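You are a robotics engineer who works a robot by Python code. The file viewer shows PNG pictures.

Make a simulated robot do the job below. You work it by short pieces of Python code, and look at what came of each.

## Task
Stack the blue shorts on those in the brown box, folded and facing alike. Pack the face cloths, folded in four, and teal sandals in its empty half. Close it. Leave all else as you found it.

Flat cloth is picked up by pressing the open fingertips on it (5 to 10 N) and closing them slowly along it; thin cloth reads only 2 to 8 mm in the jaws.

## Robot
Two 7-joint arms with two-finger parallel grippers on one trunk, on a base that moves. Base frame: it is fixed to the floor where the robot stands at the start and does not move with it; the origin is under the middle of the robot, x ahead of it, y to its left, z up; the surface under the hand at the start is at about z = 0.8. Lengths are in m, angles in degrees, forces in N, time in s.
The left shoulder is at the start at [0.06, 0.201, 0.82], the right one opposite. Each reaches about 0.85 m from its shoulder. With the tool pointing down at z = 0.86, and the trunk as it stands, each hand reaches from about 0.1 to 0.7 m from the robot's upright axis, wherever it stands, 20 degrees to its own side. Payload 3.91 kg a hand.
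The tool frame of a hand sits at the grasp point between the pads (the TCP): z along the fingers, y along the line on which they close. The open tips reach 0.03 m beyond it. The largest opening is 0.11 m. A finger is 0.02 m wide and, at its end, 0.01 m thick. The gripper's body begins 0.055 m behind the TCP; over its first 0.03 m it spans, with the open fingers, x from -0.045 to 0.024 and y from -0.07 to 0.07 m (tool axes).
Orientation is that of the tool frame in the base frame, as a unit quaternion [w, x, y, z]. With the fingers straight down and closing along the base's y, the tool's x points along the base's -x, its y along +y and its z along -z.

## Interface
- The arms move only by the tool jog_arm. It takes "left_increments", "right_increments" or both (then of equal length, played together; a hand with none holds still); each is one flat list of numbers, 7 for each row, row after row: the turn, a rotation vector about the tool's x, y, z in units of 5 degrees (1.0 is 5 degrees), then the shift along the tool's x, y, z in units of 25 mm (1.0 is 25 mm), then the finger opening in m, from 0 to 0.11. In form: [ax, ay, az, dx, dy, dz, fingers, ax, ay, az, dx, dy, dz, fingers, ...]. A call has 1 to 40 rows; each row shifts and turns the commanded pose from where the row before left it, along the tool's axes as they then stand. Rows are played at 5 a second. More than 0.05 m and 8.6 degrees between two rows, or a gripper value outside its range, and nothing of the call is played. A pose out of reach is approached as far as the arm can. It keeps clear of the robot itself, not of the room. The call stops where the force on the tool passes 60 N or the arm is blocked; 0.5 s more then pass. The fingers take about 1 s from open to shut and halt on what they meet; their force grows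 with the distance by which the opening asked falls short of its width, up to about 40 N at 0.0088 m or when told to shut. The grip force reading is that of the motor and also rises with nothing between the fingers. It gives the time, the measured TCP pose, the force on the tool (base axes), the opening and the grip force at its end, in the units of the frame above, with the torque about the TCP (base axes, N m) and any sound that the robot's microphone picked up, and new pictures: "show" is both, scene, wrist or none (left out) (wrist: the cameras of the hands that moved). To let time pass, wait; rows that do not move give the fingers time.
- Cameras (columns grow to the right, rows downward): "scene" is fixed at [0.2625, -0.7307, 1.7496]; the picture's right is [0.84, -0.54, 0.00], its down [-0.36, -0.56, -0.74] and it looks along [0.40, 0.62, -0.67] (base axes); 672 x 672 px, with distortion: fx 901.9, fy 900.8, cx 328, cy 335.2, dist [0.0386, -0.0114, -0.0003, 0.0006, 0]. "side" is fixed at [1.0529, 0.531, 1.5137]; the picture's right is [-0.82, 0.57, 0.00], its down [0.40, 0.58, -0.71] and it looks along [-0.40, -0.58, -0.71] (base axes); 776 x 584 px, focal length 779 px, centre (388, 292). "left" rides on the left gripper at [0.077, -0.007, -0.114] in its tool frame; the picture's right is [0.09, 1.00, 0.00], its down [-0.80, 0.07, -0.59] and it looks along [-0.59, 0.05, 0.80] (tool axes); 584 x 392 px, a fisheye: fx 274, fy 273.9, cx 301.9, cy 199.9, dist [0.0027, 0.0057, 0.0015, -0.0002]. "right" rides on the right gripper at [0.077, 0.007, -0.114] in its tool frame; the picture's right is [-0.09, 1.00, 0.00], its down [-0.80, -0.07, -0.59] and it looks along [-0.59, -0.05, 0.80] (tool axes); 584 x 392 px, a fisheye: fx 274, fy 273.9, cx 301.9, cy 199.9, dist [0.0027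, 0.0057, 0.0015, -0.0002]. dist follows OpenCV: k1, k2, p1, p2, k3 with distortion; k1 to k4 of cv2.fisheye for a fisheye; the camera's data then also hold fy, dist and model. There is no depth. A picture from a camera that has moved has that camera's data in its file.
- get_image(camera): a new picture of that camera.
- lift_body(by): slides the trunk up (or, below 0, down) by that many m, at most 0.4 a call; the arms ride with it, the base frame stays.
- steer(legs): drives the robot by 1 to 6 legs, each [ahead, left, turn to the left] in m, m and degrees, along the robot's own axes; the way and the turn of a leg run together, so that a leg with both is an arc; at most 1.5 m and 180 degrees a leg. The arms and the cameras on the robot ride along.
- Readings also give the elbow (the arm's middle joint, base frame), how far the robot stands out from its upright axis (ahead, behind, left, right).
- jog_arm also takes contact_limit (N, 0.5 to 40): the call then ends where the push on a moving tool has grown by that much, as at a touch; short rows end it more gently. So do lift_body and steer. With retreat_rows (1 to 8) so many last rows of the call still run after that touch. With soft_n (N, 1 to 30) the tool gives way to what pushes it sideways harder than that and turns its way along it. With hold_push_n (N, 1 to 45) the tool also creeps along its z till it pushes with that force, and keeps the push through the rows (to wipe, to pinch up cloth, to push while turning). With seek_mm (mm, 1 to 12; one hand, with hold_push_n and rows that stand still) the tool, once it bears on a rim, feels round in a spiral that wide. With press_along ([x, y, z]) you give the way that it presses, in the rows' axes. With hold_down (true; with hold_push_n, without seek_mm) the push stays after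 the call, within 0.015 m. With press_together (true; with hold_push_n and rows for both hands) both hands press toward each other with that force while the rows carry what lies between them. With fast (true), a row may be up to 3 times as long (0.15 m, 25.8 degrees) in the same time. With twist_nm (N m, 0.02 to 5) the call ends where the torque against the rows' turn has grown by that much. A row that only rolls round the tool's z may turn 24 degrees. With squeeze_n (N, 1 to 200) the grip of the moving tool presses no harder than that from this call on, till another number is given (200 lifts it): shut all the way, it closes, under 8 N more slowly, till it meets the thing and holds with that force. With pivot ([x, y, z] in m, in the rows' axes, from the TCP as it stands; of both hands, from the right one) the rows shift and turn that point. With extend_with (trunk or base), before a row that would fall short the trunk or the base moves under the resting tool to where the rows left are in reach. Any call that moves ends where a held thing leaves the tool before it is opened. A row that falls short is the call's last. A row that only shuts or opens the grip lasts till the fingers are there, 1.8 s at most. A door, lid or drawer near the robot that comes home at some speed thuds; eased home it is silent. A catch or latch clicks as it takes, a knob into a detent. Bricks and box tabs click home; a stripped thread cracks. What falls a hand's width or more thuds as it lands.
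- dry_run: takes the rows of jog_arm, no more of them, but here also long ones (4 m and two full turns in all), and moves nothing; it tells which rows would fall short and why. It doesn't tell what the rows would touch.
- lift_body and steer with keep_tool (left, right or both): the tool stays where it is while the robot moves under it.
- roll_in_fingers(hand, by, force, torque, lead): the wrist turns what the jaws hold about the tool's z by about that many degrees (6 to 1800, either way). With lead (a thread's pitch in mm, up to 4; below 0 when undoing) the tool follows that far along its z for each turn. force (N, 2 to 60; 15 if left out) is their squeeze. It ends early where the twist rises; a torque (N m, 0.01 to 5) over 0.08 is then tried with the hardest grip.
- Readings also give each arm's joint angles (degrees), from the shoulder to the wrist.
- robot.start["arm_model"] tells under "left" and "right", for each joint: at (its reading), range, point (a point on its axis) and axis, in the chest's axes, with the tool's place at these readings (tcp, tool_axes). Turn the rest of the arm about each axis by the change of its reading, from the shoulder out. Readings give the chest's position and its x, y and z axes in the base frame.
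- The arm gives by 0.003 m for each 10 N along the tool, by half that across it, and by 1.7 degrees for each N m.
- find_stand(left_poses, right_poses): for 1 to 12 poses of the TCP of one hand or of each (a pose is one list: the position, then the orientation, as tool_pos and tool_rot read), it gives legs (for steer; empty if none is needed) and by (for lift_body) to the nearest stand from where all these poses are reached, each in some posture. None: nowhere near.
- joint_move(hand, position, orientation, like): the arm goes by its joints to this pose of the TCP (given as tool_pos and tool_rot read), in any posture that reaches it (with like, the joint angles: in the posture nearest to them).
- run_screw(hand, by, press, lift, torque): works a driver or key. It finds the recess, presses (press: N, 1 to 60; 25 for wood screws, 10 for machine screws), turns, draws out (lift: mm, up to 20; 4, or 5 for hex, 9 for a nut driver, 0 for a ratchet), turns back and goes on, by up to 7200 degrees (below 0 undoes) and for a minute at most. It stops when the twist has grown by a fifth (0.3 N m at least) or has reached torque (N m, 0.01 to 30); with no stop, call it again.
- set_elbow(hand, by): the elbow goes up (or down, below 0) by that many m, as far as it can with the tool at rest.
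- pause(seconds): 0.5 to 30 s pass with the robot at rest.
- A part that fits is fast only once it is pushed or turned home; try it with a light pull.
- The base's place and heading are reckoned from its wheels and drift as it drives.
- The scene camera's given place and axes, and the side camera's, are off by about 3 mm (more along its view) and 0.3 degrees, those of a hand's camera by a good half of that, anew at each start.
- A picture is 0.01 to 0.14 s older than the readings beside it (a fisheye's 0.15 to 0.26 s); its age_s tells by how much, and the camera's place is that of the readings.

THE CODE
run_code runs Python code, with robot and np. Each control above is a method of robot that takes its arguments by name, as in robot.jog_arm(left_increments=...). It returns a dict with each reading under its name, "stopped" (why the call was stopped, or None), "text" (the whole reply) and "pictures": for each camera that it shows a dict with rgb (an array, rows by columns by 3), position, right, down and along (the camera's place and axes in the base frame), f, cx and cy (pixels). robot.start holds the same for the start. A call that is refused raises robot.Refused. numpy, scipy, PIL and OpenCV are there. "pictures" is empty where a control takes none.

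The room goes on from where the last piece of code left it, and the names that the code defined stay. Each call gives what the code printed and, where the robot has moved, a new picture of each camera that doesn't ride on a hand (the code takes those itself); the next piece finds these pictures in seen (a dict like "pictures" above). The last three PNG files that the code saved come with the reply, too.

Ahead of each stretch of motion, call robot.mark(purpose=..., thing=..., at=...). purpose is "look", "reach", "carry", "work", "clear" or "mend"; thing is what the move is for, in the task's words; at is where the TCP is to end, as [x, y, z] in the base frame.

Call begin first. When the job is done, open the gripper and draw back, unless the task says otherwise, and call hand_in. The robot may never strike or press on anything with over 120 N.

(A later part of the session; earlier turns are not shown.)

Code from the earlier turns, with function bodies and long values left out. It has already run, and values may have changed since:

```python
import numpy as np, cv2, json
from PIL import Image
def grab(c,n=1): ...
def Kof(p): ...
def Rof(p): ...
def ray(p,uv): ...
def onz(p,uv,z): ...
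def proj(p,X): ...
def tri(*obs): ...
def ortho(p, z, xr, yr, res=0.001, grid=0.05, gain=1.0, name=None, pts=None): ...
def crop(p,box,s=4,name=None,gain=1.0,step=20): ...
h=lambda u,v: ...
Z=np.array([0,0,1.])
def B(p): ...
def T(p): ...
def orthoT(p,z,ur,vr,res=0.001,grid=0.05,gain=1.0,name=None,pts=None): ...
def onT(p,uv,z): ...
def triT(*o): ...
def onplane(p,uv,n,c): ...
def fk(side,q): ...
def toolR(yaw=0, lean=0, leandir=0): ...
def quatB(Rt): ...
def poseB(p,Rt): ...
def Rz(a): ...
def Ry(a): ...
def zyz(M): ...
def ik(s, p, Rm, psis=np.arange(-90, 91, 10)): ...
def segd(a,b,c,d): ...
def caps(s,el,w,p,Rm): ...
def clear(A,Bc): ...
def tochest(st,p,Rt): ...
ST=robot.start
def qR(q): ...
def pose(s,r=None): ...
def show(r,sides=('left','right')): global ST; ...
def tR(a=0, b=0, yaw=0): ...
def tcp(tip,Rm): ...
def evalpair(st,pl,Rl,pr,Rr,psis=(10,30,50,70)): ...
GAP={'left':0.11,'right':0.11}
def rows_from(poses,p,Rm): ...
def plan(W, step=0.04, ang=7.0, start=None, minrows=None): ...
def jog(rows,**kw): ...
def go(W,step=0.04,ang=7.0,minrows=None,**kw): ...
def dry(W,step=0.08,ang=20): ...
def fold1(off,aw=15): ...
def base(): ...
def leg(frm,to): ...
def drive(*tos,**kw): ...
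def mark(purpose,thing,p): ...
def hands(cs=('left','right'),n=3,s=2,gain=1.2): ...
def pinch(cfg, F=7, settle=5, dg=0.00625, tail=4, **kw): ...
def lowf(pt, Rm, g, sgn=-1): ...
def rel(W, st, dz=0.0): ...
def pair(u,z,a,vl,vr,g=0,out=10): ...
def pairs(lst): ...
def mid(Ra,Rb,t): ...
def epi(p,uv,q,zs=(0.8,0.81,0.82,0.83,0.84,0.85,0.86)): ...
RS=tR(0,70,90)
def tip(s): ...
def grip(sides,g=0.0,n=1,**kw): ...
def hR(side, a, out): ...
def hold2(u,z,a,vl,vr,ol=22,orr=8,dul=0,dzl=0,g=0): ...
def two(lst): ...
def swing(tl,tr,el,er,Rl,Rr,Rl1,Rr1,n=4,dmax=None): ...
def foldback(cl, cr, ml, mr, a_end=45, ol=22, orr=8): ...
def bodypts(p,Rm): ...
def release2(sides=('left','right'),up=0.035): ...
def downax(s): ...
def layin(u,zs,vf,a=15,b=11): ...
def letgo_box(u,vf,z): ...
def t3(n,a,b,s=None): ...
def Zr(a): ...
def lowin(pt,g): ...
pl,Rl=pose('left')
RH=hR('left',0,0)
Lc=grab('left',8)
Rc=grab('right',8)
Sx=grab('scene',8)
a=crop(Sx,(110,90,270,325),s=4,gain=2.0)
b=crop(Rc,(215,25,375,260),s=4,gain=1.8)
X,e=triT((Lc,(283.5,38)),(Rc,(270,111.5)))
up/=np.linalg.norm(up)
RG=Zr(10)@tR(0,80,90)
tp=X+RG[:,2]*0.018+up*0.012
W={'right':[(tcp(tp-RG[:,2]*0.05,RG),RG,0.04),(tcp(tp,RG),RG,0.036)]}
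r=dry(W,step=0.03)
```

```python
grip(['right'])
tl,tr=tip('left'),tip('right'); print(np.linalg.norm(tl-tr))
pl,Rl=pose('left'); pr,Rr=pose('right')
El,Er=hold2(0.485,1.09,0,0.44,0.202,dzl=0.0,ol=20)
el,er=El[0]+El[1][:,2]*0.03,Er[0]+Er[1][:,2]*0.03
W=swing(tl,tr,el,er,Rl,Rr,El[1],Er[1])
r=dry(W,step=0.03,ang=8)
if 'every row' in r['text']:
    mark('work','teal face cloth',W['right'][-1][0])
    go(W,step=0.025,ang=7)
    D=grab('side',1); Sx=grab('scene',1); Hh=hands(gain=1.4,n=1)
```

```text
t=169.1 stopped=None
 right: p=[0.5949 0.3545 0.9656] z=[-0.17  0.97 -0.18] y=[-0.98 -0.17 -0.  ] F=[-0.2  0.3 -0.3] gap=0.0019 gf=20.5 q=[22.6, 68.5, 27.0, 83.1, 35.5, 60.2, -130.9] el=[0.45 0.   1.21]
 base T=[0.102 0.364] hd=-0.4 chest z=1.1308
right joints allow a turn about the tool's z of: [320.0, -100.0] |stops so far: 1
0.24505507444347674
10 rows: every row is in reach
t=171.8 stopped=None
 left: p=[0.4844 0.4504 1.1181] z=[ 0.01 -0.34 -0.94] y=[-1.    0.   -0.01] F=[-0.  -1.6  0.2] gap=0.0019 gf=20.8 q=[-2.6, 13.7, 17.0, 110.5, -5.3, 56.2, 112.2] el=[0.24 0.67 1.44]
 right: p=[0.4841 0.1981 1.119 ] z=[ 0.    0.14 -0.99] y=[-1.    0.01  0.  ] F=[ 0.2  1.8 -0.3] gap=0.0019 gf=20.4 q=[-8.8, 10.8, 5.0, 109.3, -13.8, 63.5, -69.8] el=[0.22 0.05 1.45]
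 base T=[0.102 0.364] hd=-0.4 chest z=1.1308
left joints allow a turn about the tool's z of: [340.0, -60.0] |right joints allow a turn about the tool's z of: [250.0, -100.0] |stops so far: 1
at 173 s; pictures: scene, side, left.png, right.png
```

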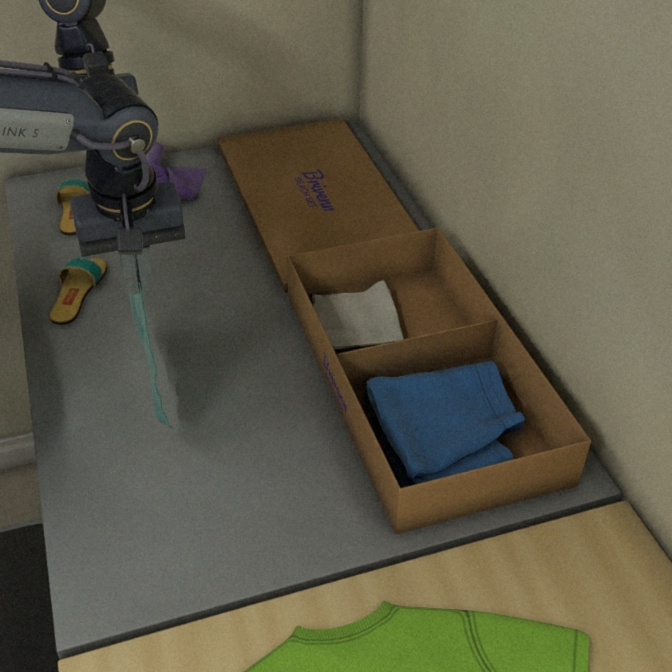

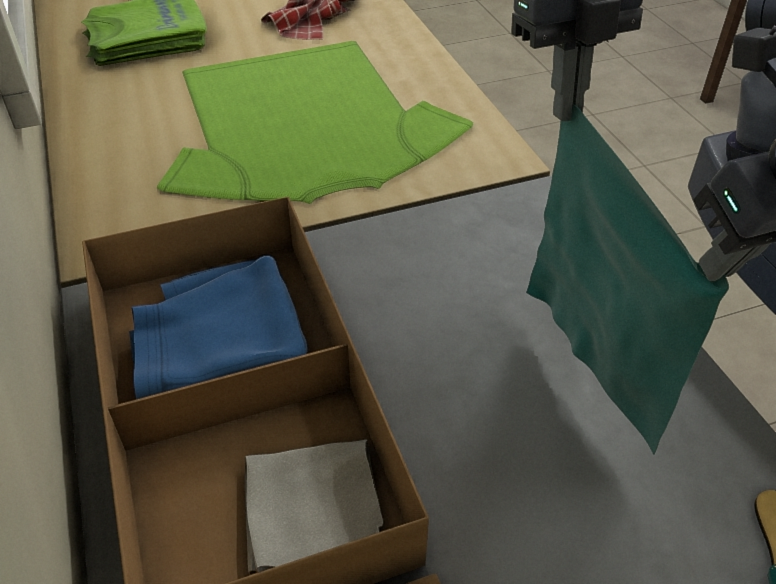

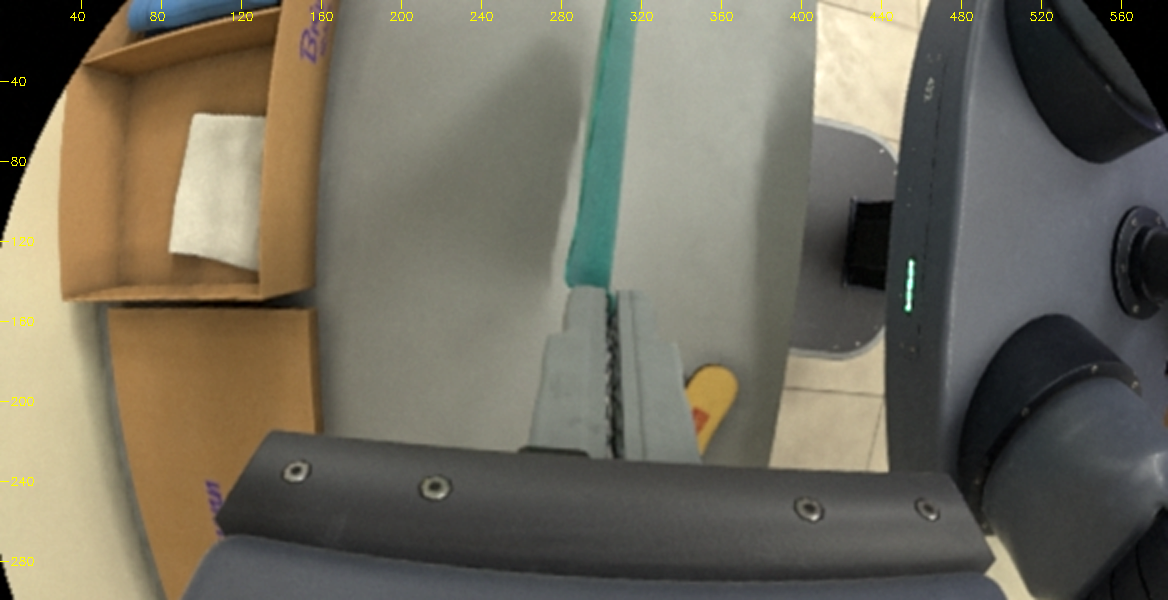

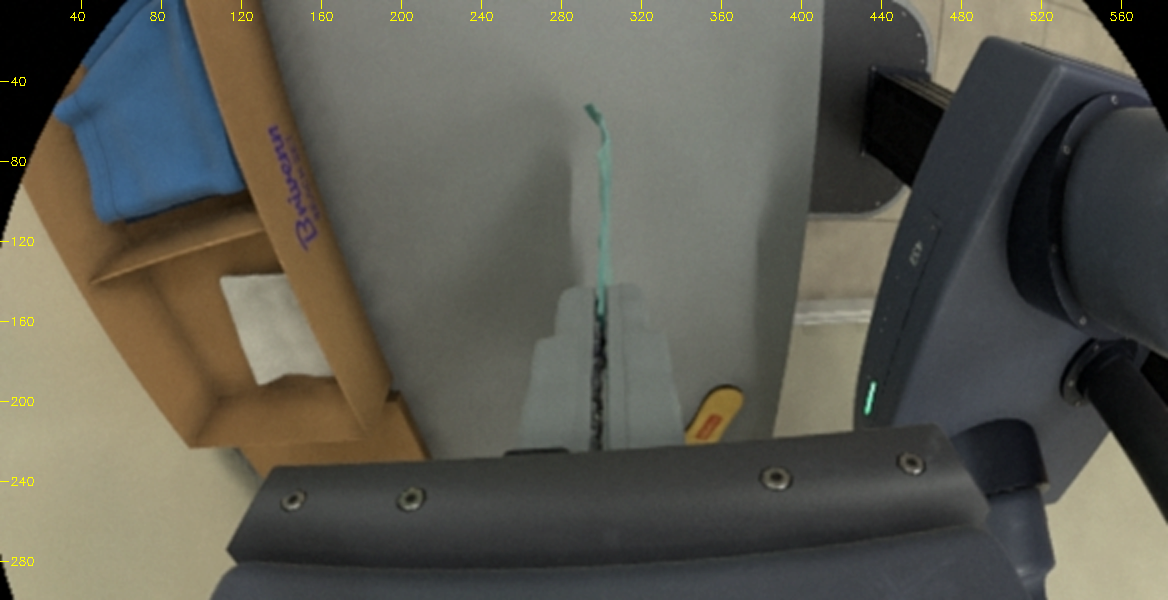

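```python
print('BR',triT((Sx,(170,428)),(Hh['right'],(293,53)),(D,(527,292))))
vl,vr=0.439,0.203
W=two([hold2(0.498,1.048,0,vl,vr,ol=20),hold2(0.553,1.008,0,vl,vr,ol=20),hold2(0.622,0.957,0,vl,vr,ol=20),hold2(0.682,0.917,0,vl,vr,ol=20)])
r=dry(W,step=0.03,ang=8)
if 'every row' in r['text']:
    go(W,step=0.022)
    D=grab('side',2); Sx=grab('scene',2); Hh=hands(gain=1.4,n=2)
```

```text
BR (array([0.4939, 0.2019, 0.8435]), [0.0035, 0.004, 0.002])
9 rows: every row is in reach
t=177.3 stopped=None
 left: p=[0.6818 0.4498 0.9439] z=[-0.   -0.34 -0.94] y=[-1. -0.  0.] F=[ 0.1 -1.   0.2] gap=0.0019 gf=20.5 q=[1.9, 55.9, 10.8, 73.9, -11.5, 51.1, 101.8] el=[0.44 0.63 1.3 ]
 right: p=[0.6826 0.1988 0.9464] z=[ 0.    0.14 -0.99] y=[-1.   -0.01 -0.  ] F=[-0.5  0.7  0.3] gap=0.0019 gf=19.9 q=[-1.6, 53.4, 1.1, 73.4, -15.8, 54.5, -79.3] el=[0.43 0.1  1.32]
 base T=[0.102 0.364] hd=-0.4 chest z=1.1305
left joints allow a turn about the tool's z of: [300.0, -110.0] |right joints allow a turn about the tool's z of: [290.0, -110.0] |stops so far: 1
at 178 s; pictures: scene, side, left.png, right.png
```

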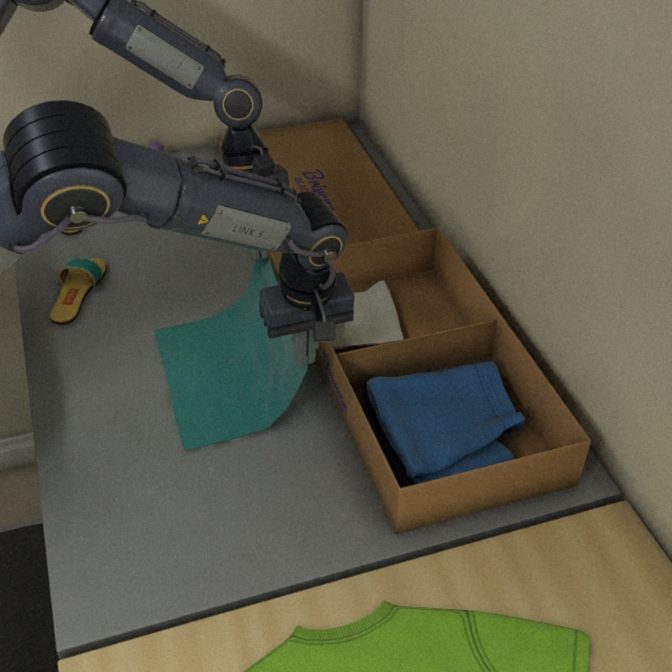

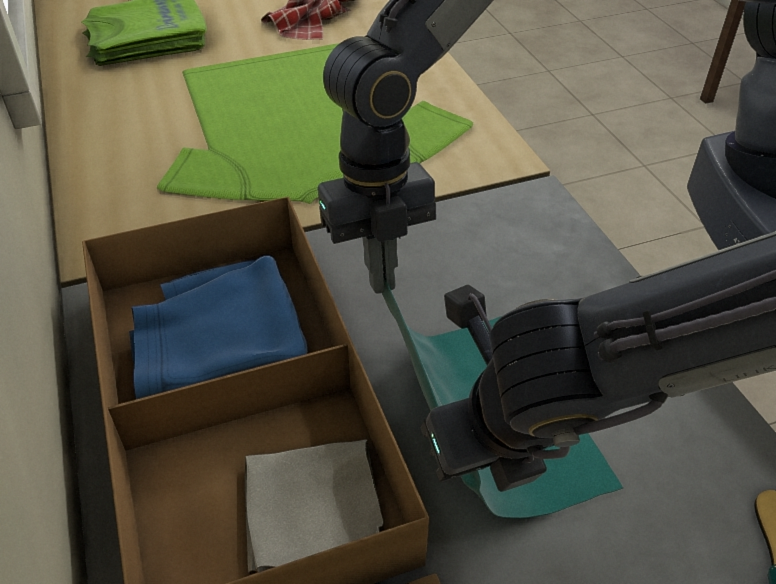

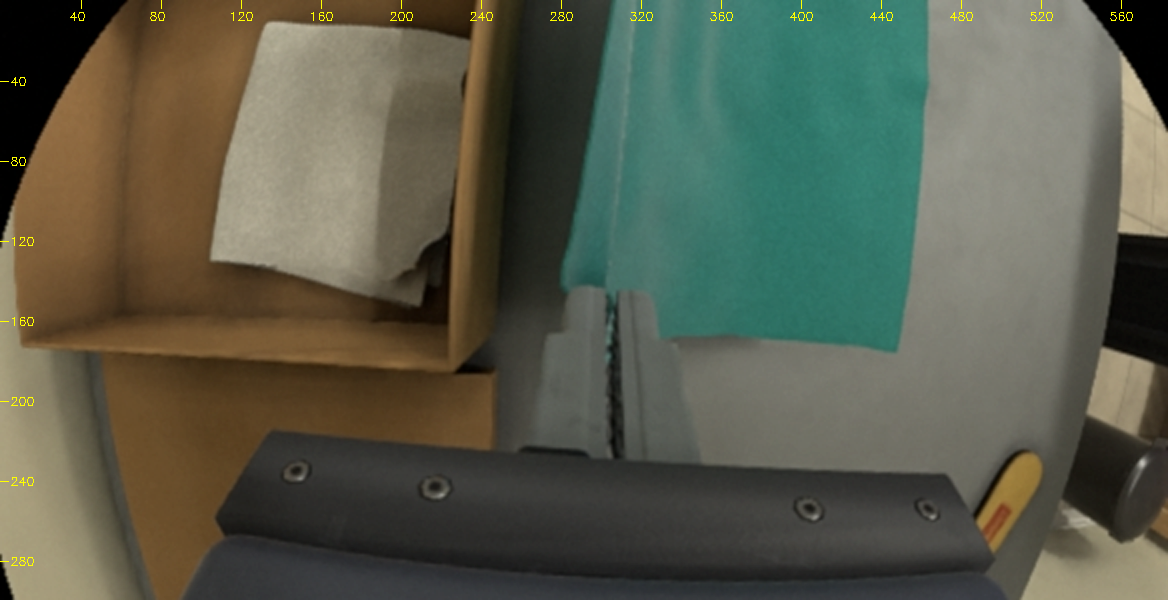

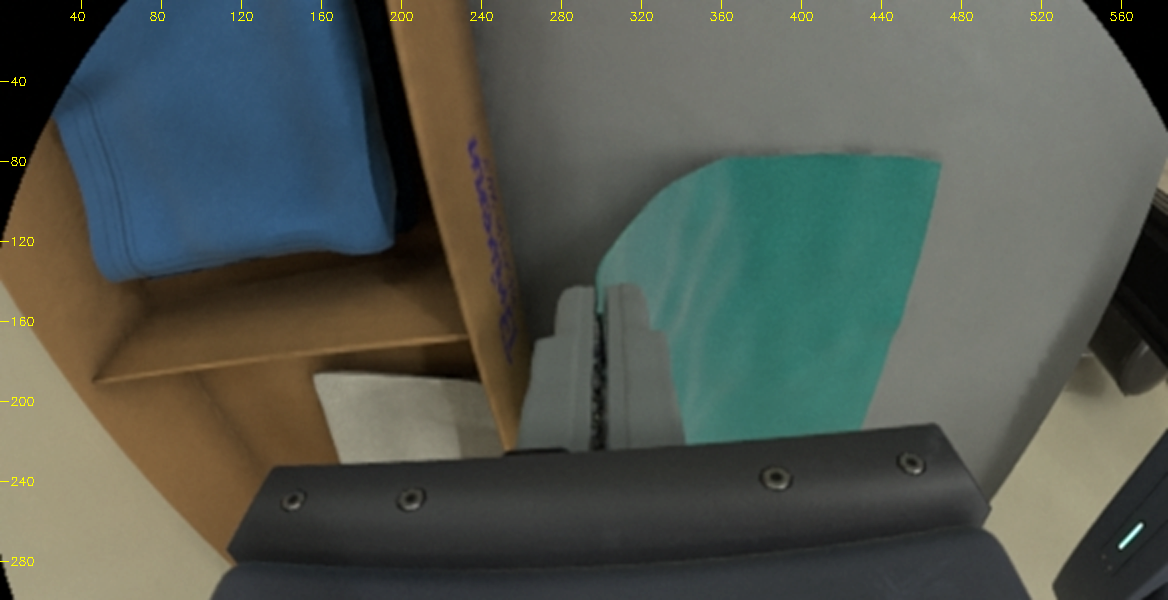

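```python
Lc,Rc=Hh['left'],Hh['right']; L3_=Lc
cr=onT(Rc,(469.5,81),0.802); cl=onT(Lc,(448,175),0.802); print(cr,cl,np.linalg.norm(cr-cl),onT(Rc,(400,77),0.802),onT(Lc,(370,169),0.802))
print('white far-left corner',triT((Lc,(105,130)),(Sx,(384,281))),'far-right',triT((Lc,(133,11)),(Rc,(156,187))))
side_=(cl[1]-cr[1]-0.235)
W=foldback(cl,cr,(0.02,side_*0.62),(0.019,side_*0.38),a_end=42,ol=17)
print([bodypts(*w[-1][:2])[:,2].min() for w in W.values()],[w[-1][0] for w in W.values()])
r=dry(W,step=0.025,ang=8)
if 'every row' in r['text']:
    mark('work','teal face cloth',W['right'][-1][0])
    go(W,step=[0.022,0.022,0.018,0.012],ang=6)
    D=grab('side',2); Sx=grab('scene',2); Hh=hands(gain=1.4,n=2)
```

```text
[0.5085 0.1928 0.802 ] [0.5078 0.4541 0.802 ] 0.2613009376179121 [0.5876 0.1931 0.802 ] [0.605  0.4574 0.802 ]
white far-left corner (array([0.8875, 0.4277, 0.8309]), [0.0009, 0.0009]) far-right (array([0.8716, 0.2958, 0.8166]), [0.0004, 0.0004])
[np.float64(0.818790703310983), np.float64(0.8282312093243683)] [array([0.5086, 0.4466, 0.8363]), array([0.5076, 0.1986, 0.8371])]
9 rows: every row is in reach
t=181.3 stopped=None
 left: p=[0.5096 0.4457 0.8364] z=[ 0.64 -0.29 -0.71] y=[-0.75  0.   -0.67] F=[-0.2  0.9  0.6] gap=0.0019 gf=20.3 q=[-24.0, 69.6, -22.0, 131.6, -8.6, -58.8, 106.5] el=[0.45 0.48 1.29]
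 right: p=[0.507  0.1987 0.8378] z=[ 0.66  0.13 -0.74] y=[-0.75 -0.   -0.67] F=[-0.3  0.3  0. ] gap=0.0019 gf=20.1 q=[-23.3, 69.4, -31.4, 134.1, -9.6, -59.9, -71.7] el=[0.45 0.23 1.28]
 base T=[0.102 0.364] hd=-0.4 chest z=1.1305
left joints allow a turn about the tool's z of: [70.0, -200.0] |right joints allow a turn about the tool's z of: [360.0, -70.0] |stops so far: 1
at 181 s; pictures: scene, side, left.png, right.png
```

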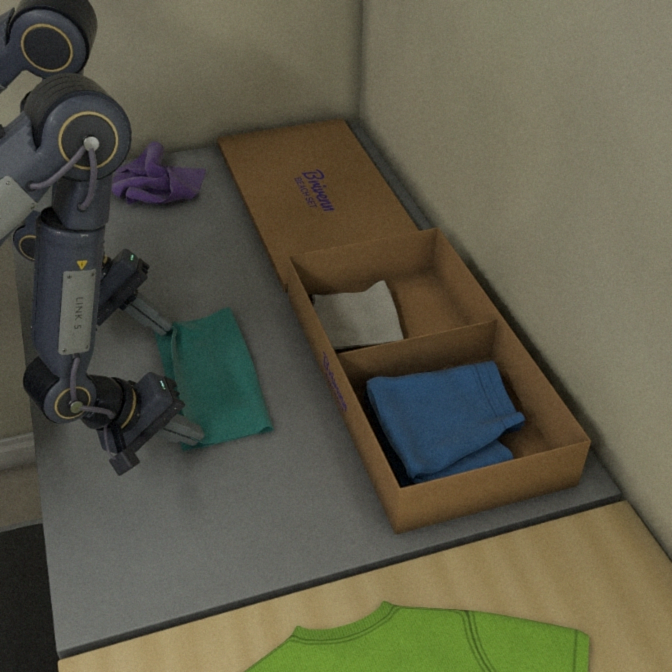

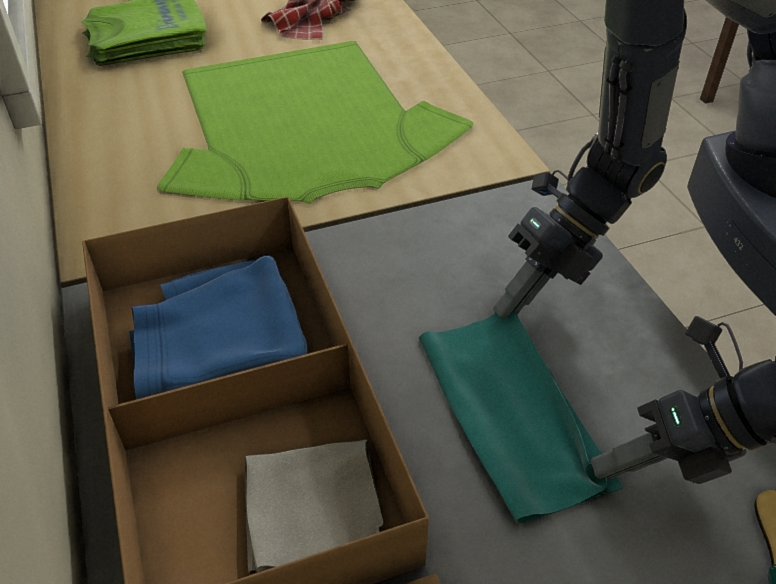

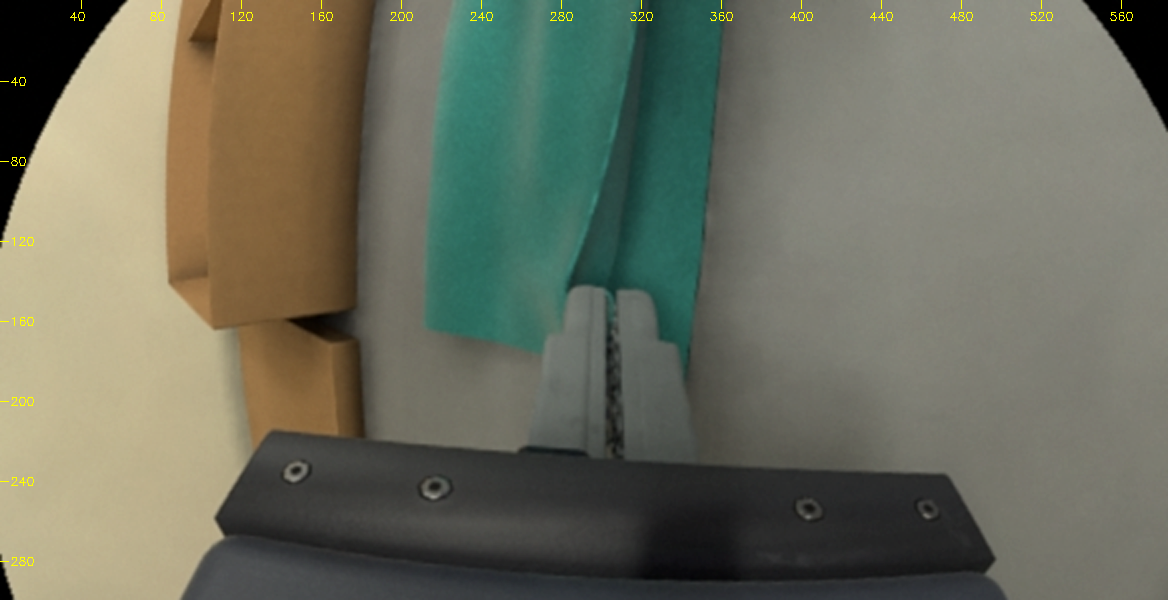

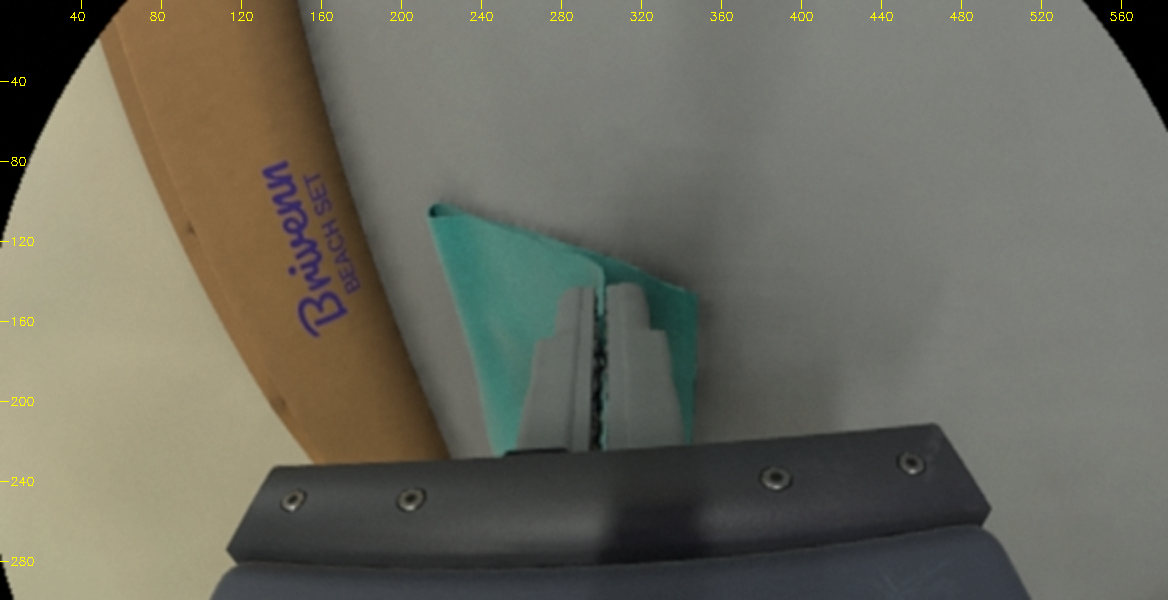

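```python
def release3(sides=('left','right'),up=0.035,g=0.016):
    W={}
    for s in sides:
        p,Rm=pose(s); y=Rm[:,1]*np.sign(Rm[2,1]); z=Rm[:,2]; hb=-np.array([z[0],z[1],0]); hb/=np.linalg.norm(hb)
        GAP[s]=0.004
        W[s]=[(p+y*0.003,Rm,g),(p+y*0.005+hb*0.003,Rm,g),(p+y*0.005+hb*0.034,Rm,g),(p+y*0.008+hb*0.042+Z*up,Rm,0.03)]
    return W
W=release3()
mark('clear','teal face cloth',W['right'][-1][0])
r=dry(W,step=0.01)
if 'every row' in r['text']:
    go(W,step=[0.0015,0.002,0.01,0.02])
    D=grab('side',4); Sx=grab('scene',4)
    orthoT(D,0.805,(0.44,0.72),(0.12,0.52),res=0.0005,name='o2.png',gain=2.2,grid=0.02)
    crop(D,(400,280,660,540),s=4,name='a.png',gain=2.4)
```

```text
8 rows: every row is in reach
t=183.7 stopped=None
 left: p=[0.4771 0.463  0.8764] z=[ 0.64 -0.29 -0.71] y=[-0.74  0.   -0.67] F=[-0.2  1.3  0.4] gap=0.0297 gf=0.2 q=[-24.9, 62.3, -23.8, 141.5, -10.7, -61.8, 105.4] el=[0.43 0.5  1.32]
 right: p=[0.472  0.1903 0.878 ] z=[ 0.66  0.13 -0.74] y=[-0.74 -0.   -0.67] F=[-0.4  0.2 -0.5] gap=0.0302 gf=0.1 q=[-25.5, 62.7, -34.0, 144.0, -11.5, -63.0, -73.1] el=[0.43 0.23 1.32]
 base T=[0.102 0.364] hd=-0.4 chest z=1.1298
left joints allow a turn about the tool's z of: [90.0, -200.0] |right joints allow a turn about the tool's z of: [360.0, -90.0] |stops so far: 1
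at 184 s; pictures: scene, side, o2.png, a.png
```

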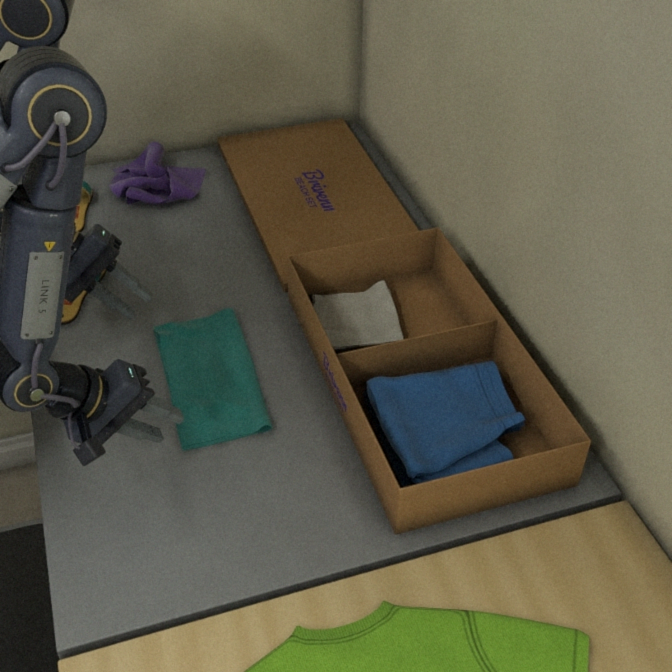

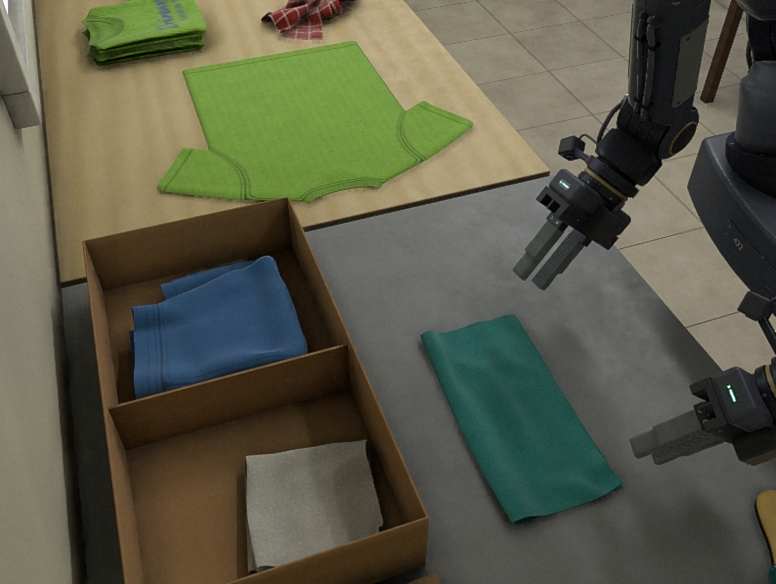

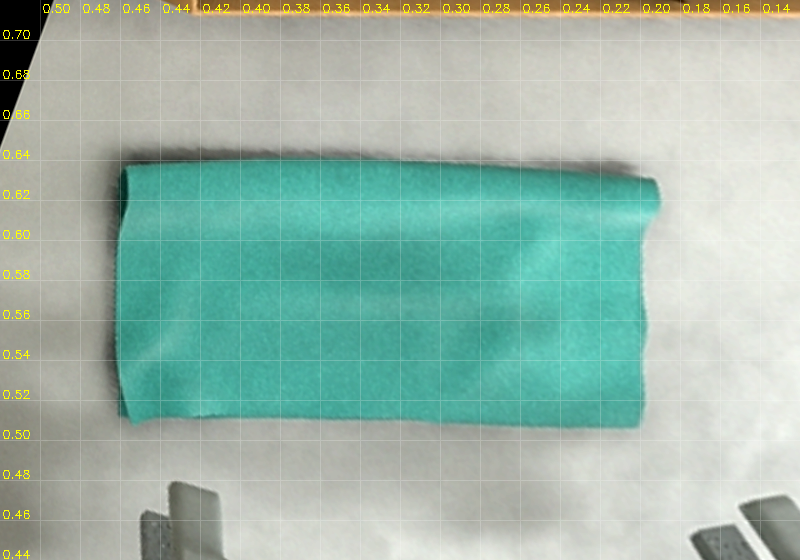

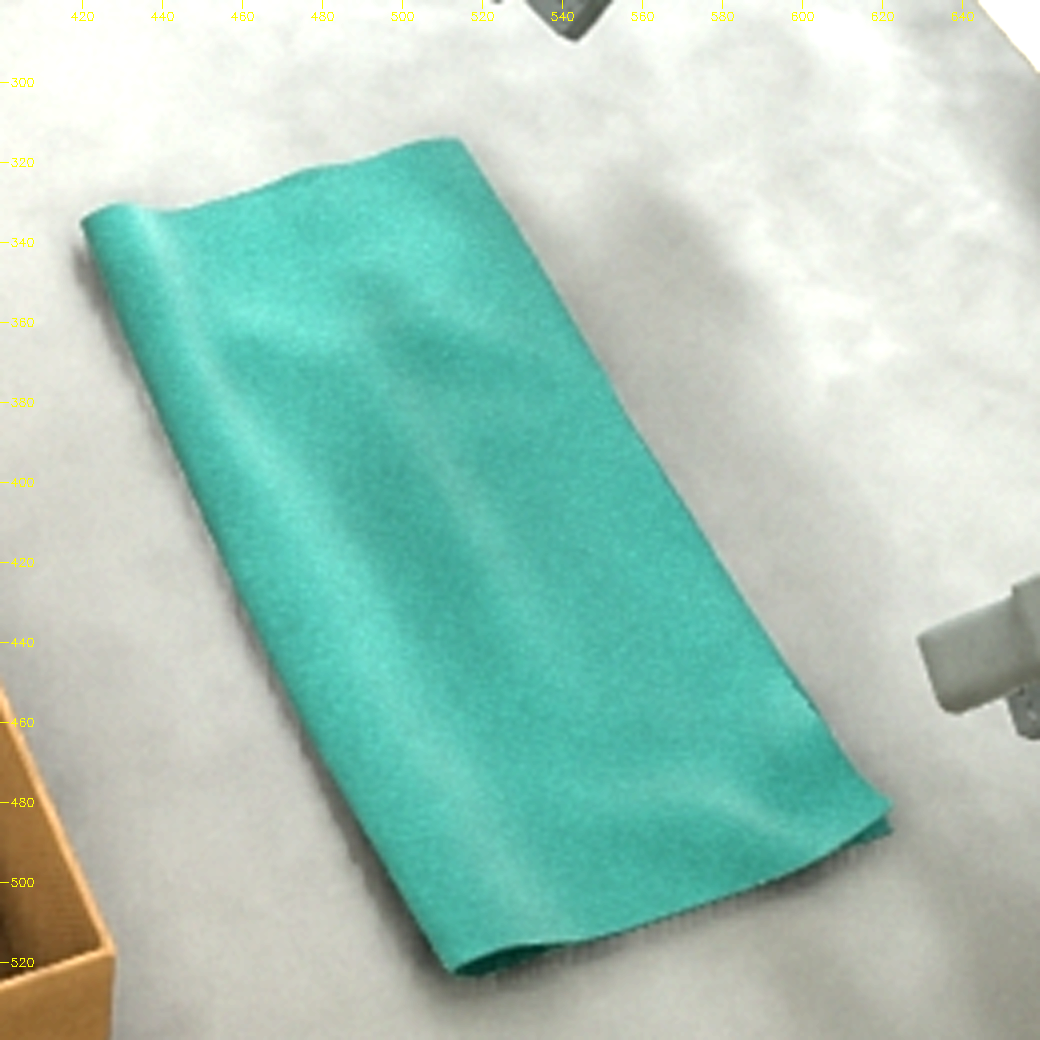

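```python
A_=20; RM=tR(A_,0,0)
pl,Rl=pose('left'); pr,Rr=pose('right')
W={'left':[((0.52,0.39,0.905),mid(Rl,RM,0.55),0.042),(tcp((0.575,0.325,0.855),RM),RM,0.05)],
   'right':[((0.51,0.14,0.95),mid(Rr,RS,0.55),0.042),(tcp((0.55,0.15,0.99),RS),RS,0.05)]}
def layin(u,zs,vf,a=15,b=11):
    L=[((0.675,0.43,1.015),0),((0.775,0.50,1.015),0),((u,0.512,0.965),0),((u,0.45,0.93),5),((u,0.39,0.895+0.3*(zs-0.803)),9),((u,vf+0.02,zs+0.05),b),((u,vf+0.008,zs+0.032),b),((u,vf,zs+0.016),b)]
    return [(tcp(p,tR(a,bb)),tR(a,bb),0) for p,bb in L]
LI=layin(0.81,0.818,0.334,A_,11)
Wt={'left':W['left']+[(tcp((0.575,0.325,0.803),RM),RM,0.05),(tcp((0.585,0.34,0.945),RM),RM,0)]+LI+[(tcp((0.81,0.296,0.836),tR(A_,6)),tR(A_,6),0.04)]}
Wt['right']=W['right']+[W['right'][-1]]*(len(Wt['left'])-2)
r=dry(Wt,step=0.05,ang=12)
print(bodypts(*LI[-1][:2]).round(3))
if 'every row' in r['text']:
    mark('reach','teal face cloth',tcp((0.575,0.325,0.803),RM))
    go(W,step=0.03,ang=8); Hh=hands(('left',),gain=1.4,n=4)
```

```text
33 rows: every row is in reach
[[0.823 0.247 0.914]
 [0.813 0.242 0.942]
 [0.823 0.385 0.941]
 [0.813 0.379 0.969]
 [0.758 0.252 0.891]
 [0.748 0.246 0.919]
 [0.758 0.389 0.918]
 [0.748 0.384 0.945]
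 [0.671 0.295 0.931]
 [0.671 0.334 0.939]]
t=187.6 stopped=None
 left: p=[0.5648 0.325  0.8832] z=[ 0.34  0.   -0.94] y=[-0.01  1.    0.  ] F=[-0.2  0.6  0.4] gap=0.0486 gf=0.0 q=[-47.6, 63.3, -21.2, 101.7, -36.6, 15.5, 70.8] el=[0.36 0.4  1.35]
 right: p=[0.55   0.1215 0.9997] z=[ 0.    0.94 -0.34] y=[-1.  0.  0.] F=[0.3 0.4 0. ] gap=0.0513 gf=0.0 q=[11.4, 47.8, -29.1, 91.0, -123.3, -91.8, 27.9] el=[0.4  0.03 1.33]
 base T=[0.102 0.364] hd=-0.4 chest z=1.1306
left joints allow a turn about the tool's z of: [270.0, -190.0] |right joints allow a turn about the tool's z of: [150.0, -230.0] |stops so far: 1
at 188 s; pictures: scene, side, left.png
```

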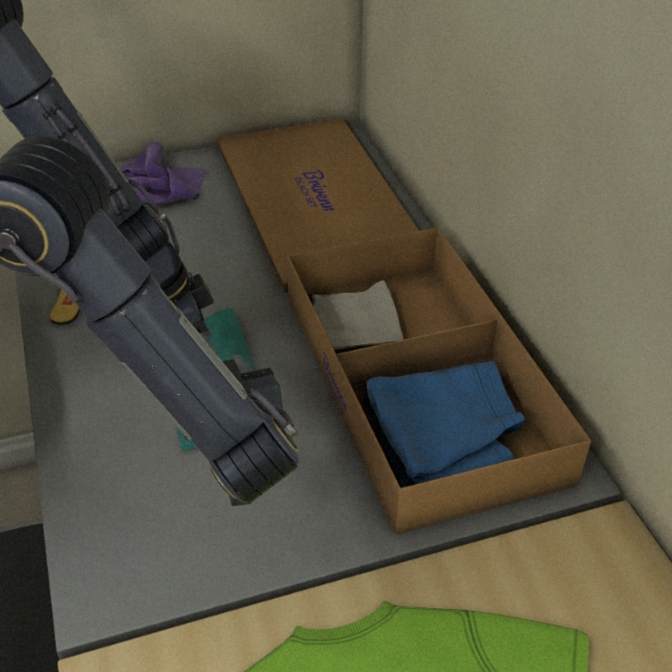

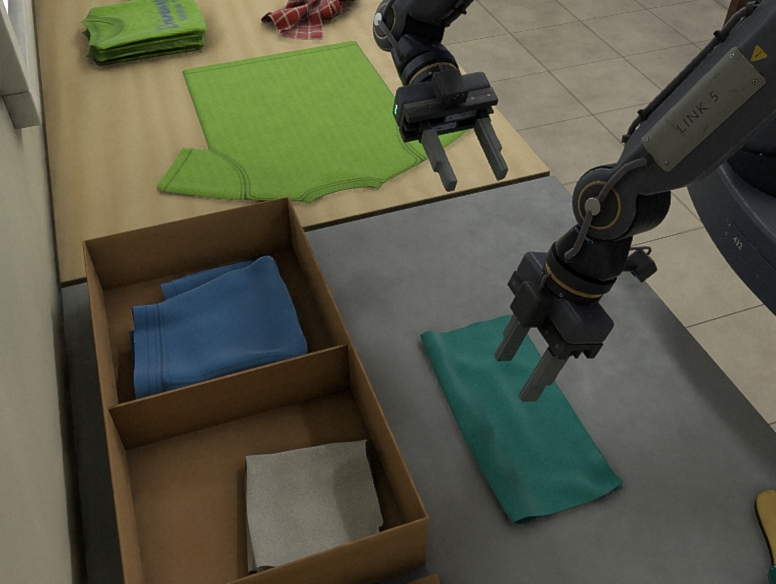

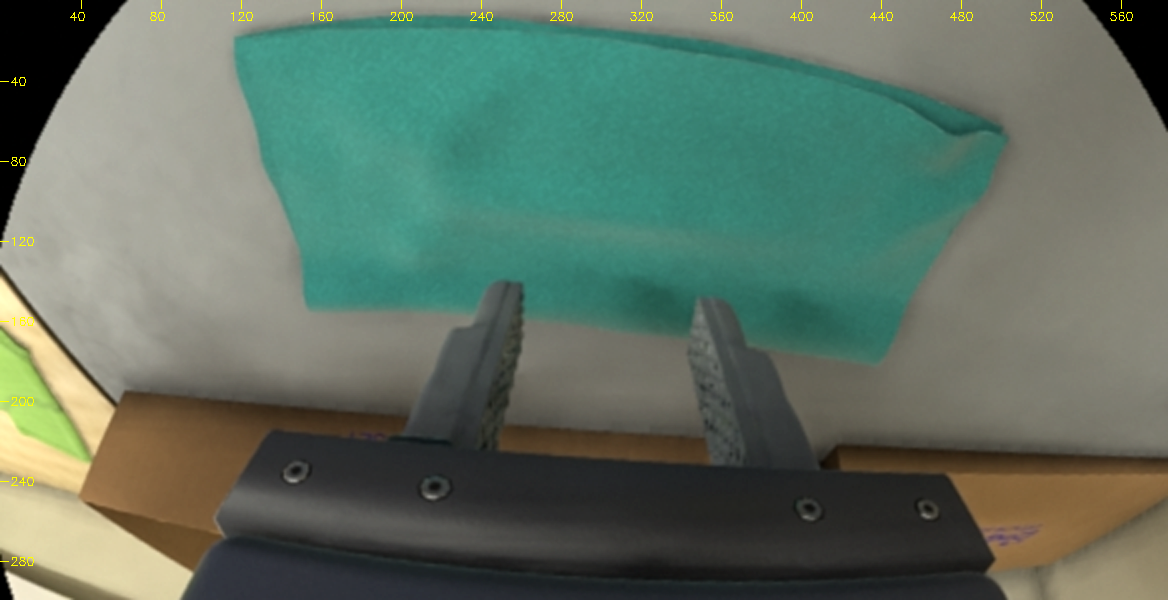

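```python
Lc=Hh['left']
C=onT(Lc,[(117,19),(502,66)],0.804); F=onT(Lc,[(153,154),(440,181)],0.812); print(C,F)
c=np.vstack([C,F]).mean(0); print(c,'box',onT(Lc,(62,196),0.8),'lid',onT(Lc,(418,223),0.8))
go({'left':[(tcp((c[0]+0.004,c[1],0.81),RM),RM,0.05)]},step=0.018)
pinch({'left':(0,0,0)},F=7,settle=5,dg=0.00625,tail=3,press_along=downax('left'))
if ST['left_finger_gap']>0.002:
    mark('carry','teal face cloth',LI[-1][0])
    go({'left':[(tcp((c[0]+0.006,c[1]+0.002,0.87),RM),RM,0),(tcp((0.595,0.35,0.945),RM),RM,0),(tcp((0.63,0.385,0.985),RM),RM,0)]},step=[0.018,0.022,0.025])
    D=grab('side',2); Sx=grab('scene',2); Hh=hands(('left',),gain=1.4,n=2)
```

```text
[[0.5007 0.1979 0.804 ]
 [0.5062 0.4575 0.804 ]] [[0.6243 0.1934 0.812 ]
 [0.6309 0.4615 0.812 ]]
[0.5655 0.3276 0.808 ] box [ 0.7358 -0.027   0.8   ] lid [0.7331 0.4883 0.8   ]
t=188.7 stopped=None
 left: p=[0.5592 0.3282 0.8383] z=[ 0.35 -0.   -0.94] y=[ 0.  1. -0.] F=[-0.3  0.4  0.3] gap=0.0486 gf=0.1 q=[-49.5, 71.0, -25.2, 101.6, -36.2, 7.5, 73.8] el=[0.37 0.37 1.32]
 base T=[0.102 0.364] hd=-0.4 chest z=1.1306
left joints allow a turn about the tool's z of: [280.0, -190.0] |stops so far: 1
t=192.8 stopped=None
 left: p=[0.5596 0.327  0.8335] z=[ 0.35 -0.01 -0.94] y=[ 0.    1.   -0.01] F=[ 0.3 -1.3  7.1] gap=0.0032 gf=23.0 q=[-49.4, 71.9, -25.3, 101.1, -35.8, 6.9, 73.9] el=[0.37 0.37 1.31]
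 base T=[0.102 0.364] hd=-0.4 chest z=1.1306
left joints allow a turn about the tool's z of: [280.0, -200.0] |stops so far: 1
t=195.3 stopped=None
 left: p=[0.6197 0.3852 1.011 ] z=[ 0.34  0.   -0.94] y=[0. 1. 0.] F=[-0.2  0.6  0.6] gap=0.0032 gf=22.6 q=[-35.0, 43.5, -12.7, 96.8, -31.9, 34.9, 48.8] el=[0.35 0.52 1.41]
 base T=[0.102 0.364] hd=-0.4 chest z=1.1306
left joints allow a turn about the tool's z of: [240.0, -190.0] |stops so far: 1
at 196 s; pictures: scene, side, left.png
```

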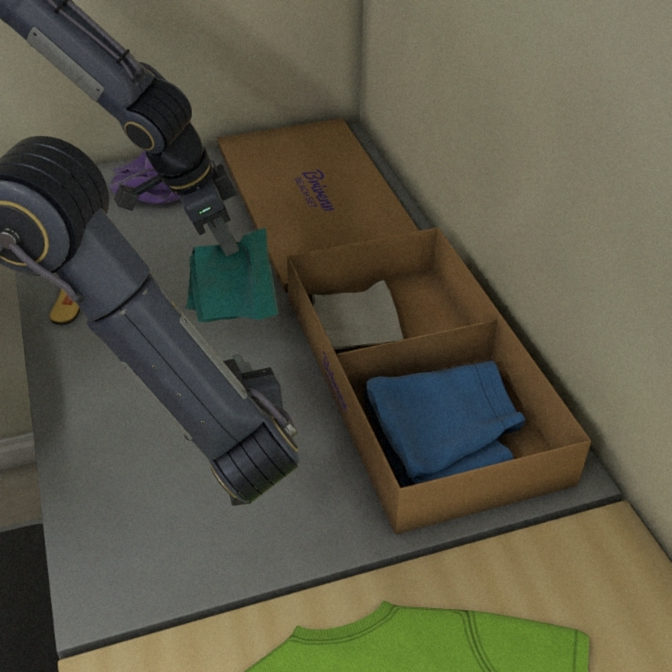

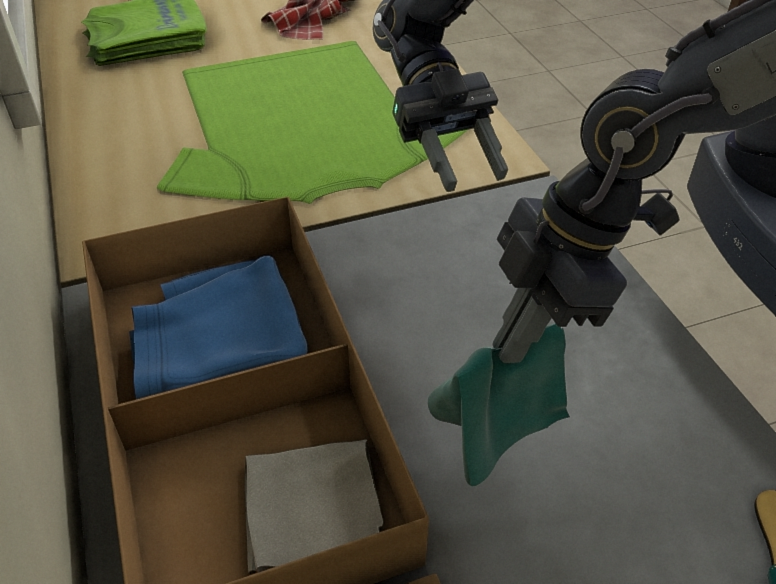

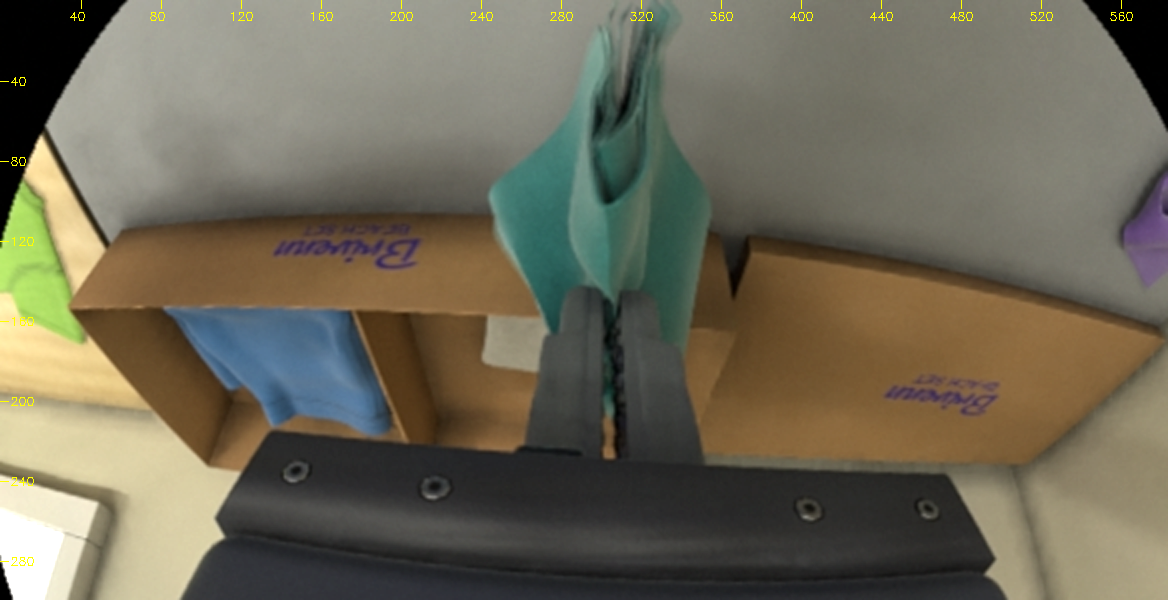

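```python
u_=0.815
Lp=[((0.69,0.445,1.015),0),((0.785,0.525,1.01),0),((u_,0.535,0.95),0),((u_,0.455,0.925),5),((u_,0.39,0.9),9),((u_,0.354,0.868),11)]
W={'left':[(tcp(p,tR(A_,b)),tR(A_,b),0) for p,b in Lp]}
r=dry(W,step=0.03,ang=8)
if 'every row' in r['text']:
    go(W,step=[0.028,0.028,0.022,0.018,0.016,0.014])
    D=grab('side',4); Sx=grab('scene',4); Hh=hands(('left',),gain=1.6,n=2)
    crop(D,(210,390,440,584),s=5,name='a.png',gain=2.6)
```

```text
17 rows: every row is in reach
t=203.1 stopped=None
 left: p=[0.8059 0.3485 0.8961] z=[ 0.35  0.18 -0.92] y=[-0.    0.98  0.19] F=[-0.1  0.5  0.4] gap=0.0032 gf=23.0 q=[-24.1, 86.6, -12.9, 32.0, -27.7, 56.8, 33.4] el=[0.47 0.44 1.2 ]
 base T=[0.102 0.364] hd=-0.4 chest z=1.1306
left joints allow a turn about the tool's z of: [210.0, -150.0] |stops so far: 1
at 204 s; pictures: scene, side, left.png, a.png
```

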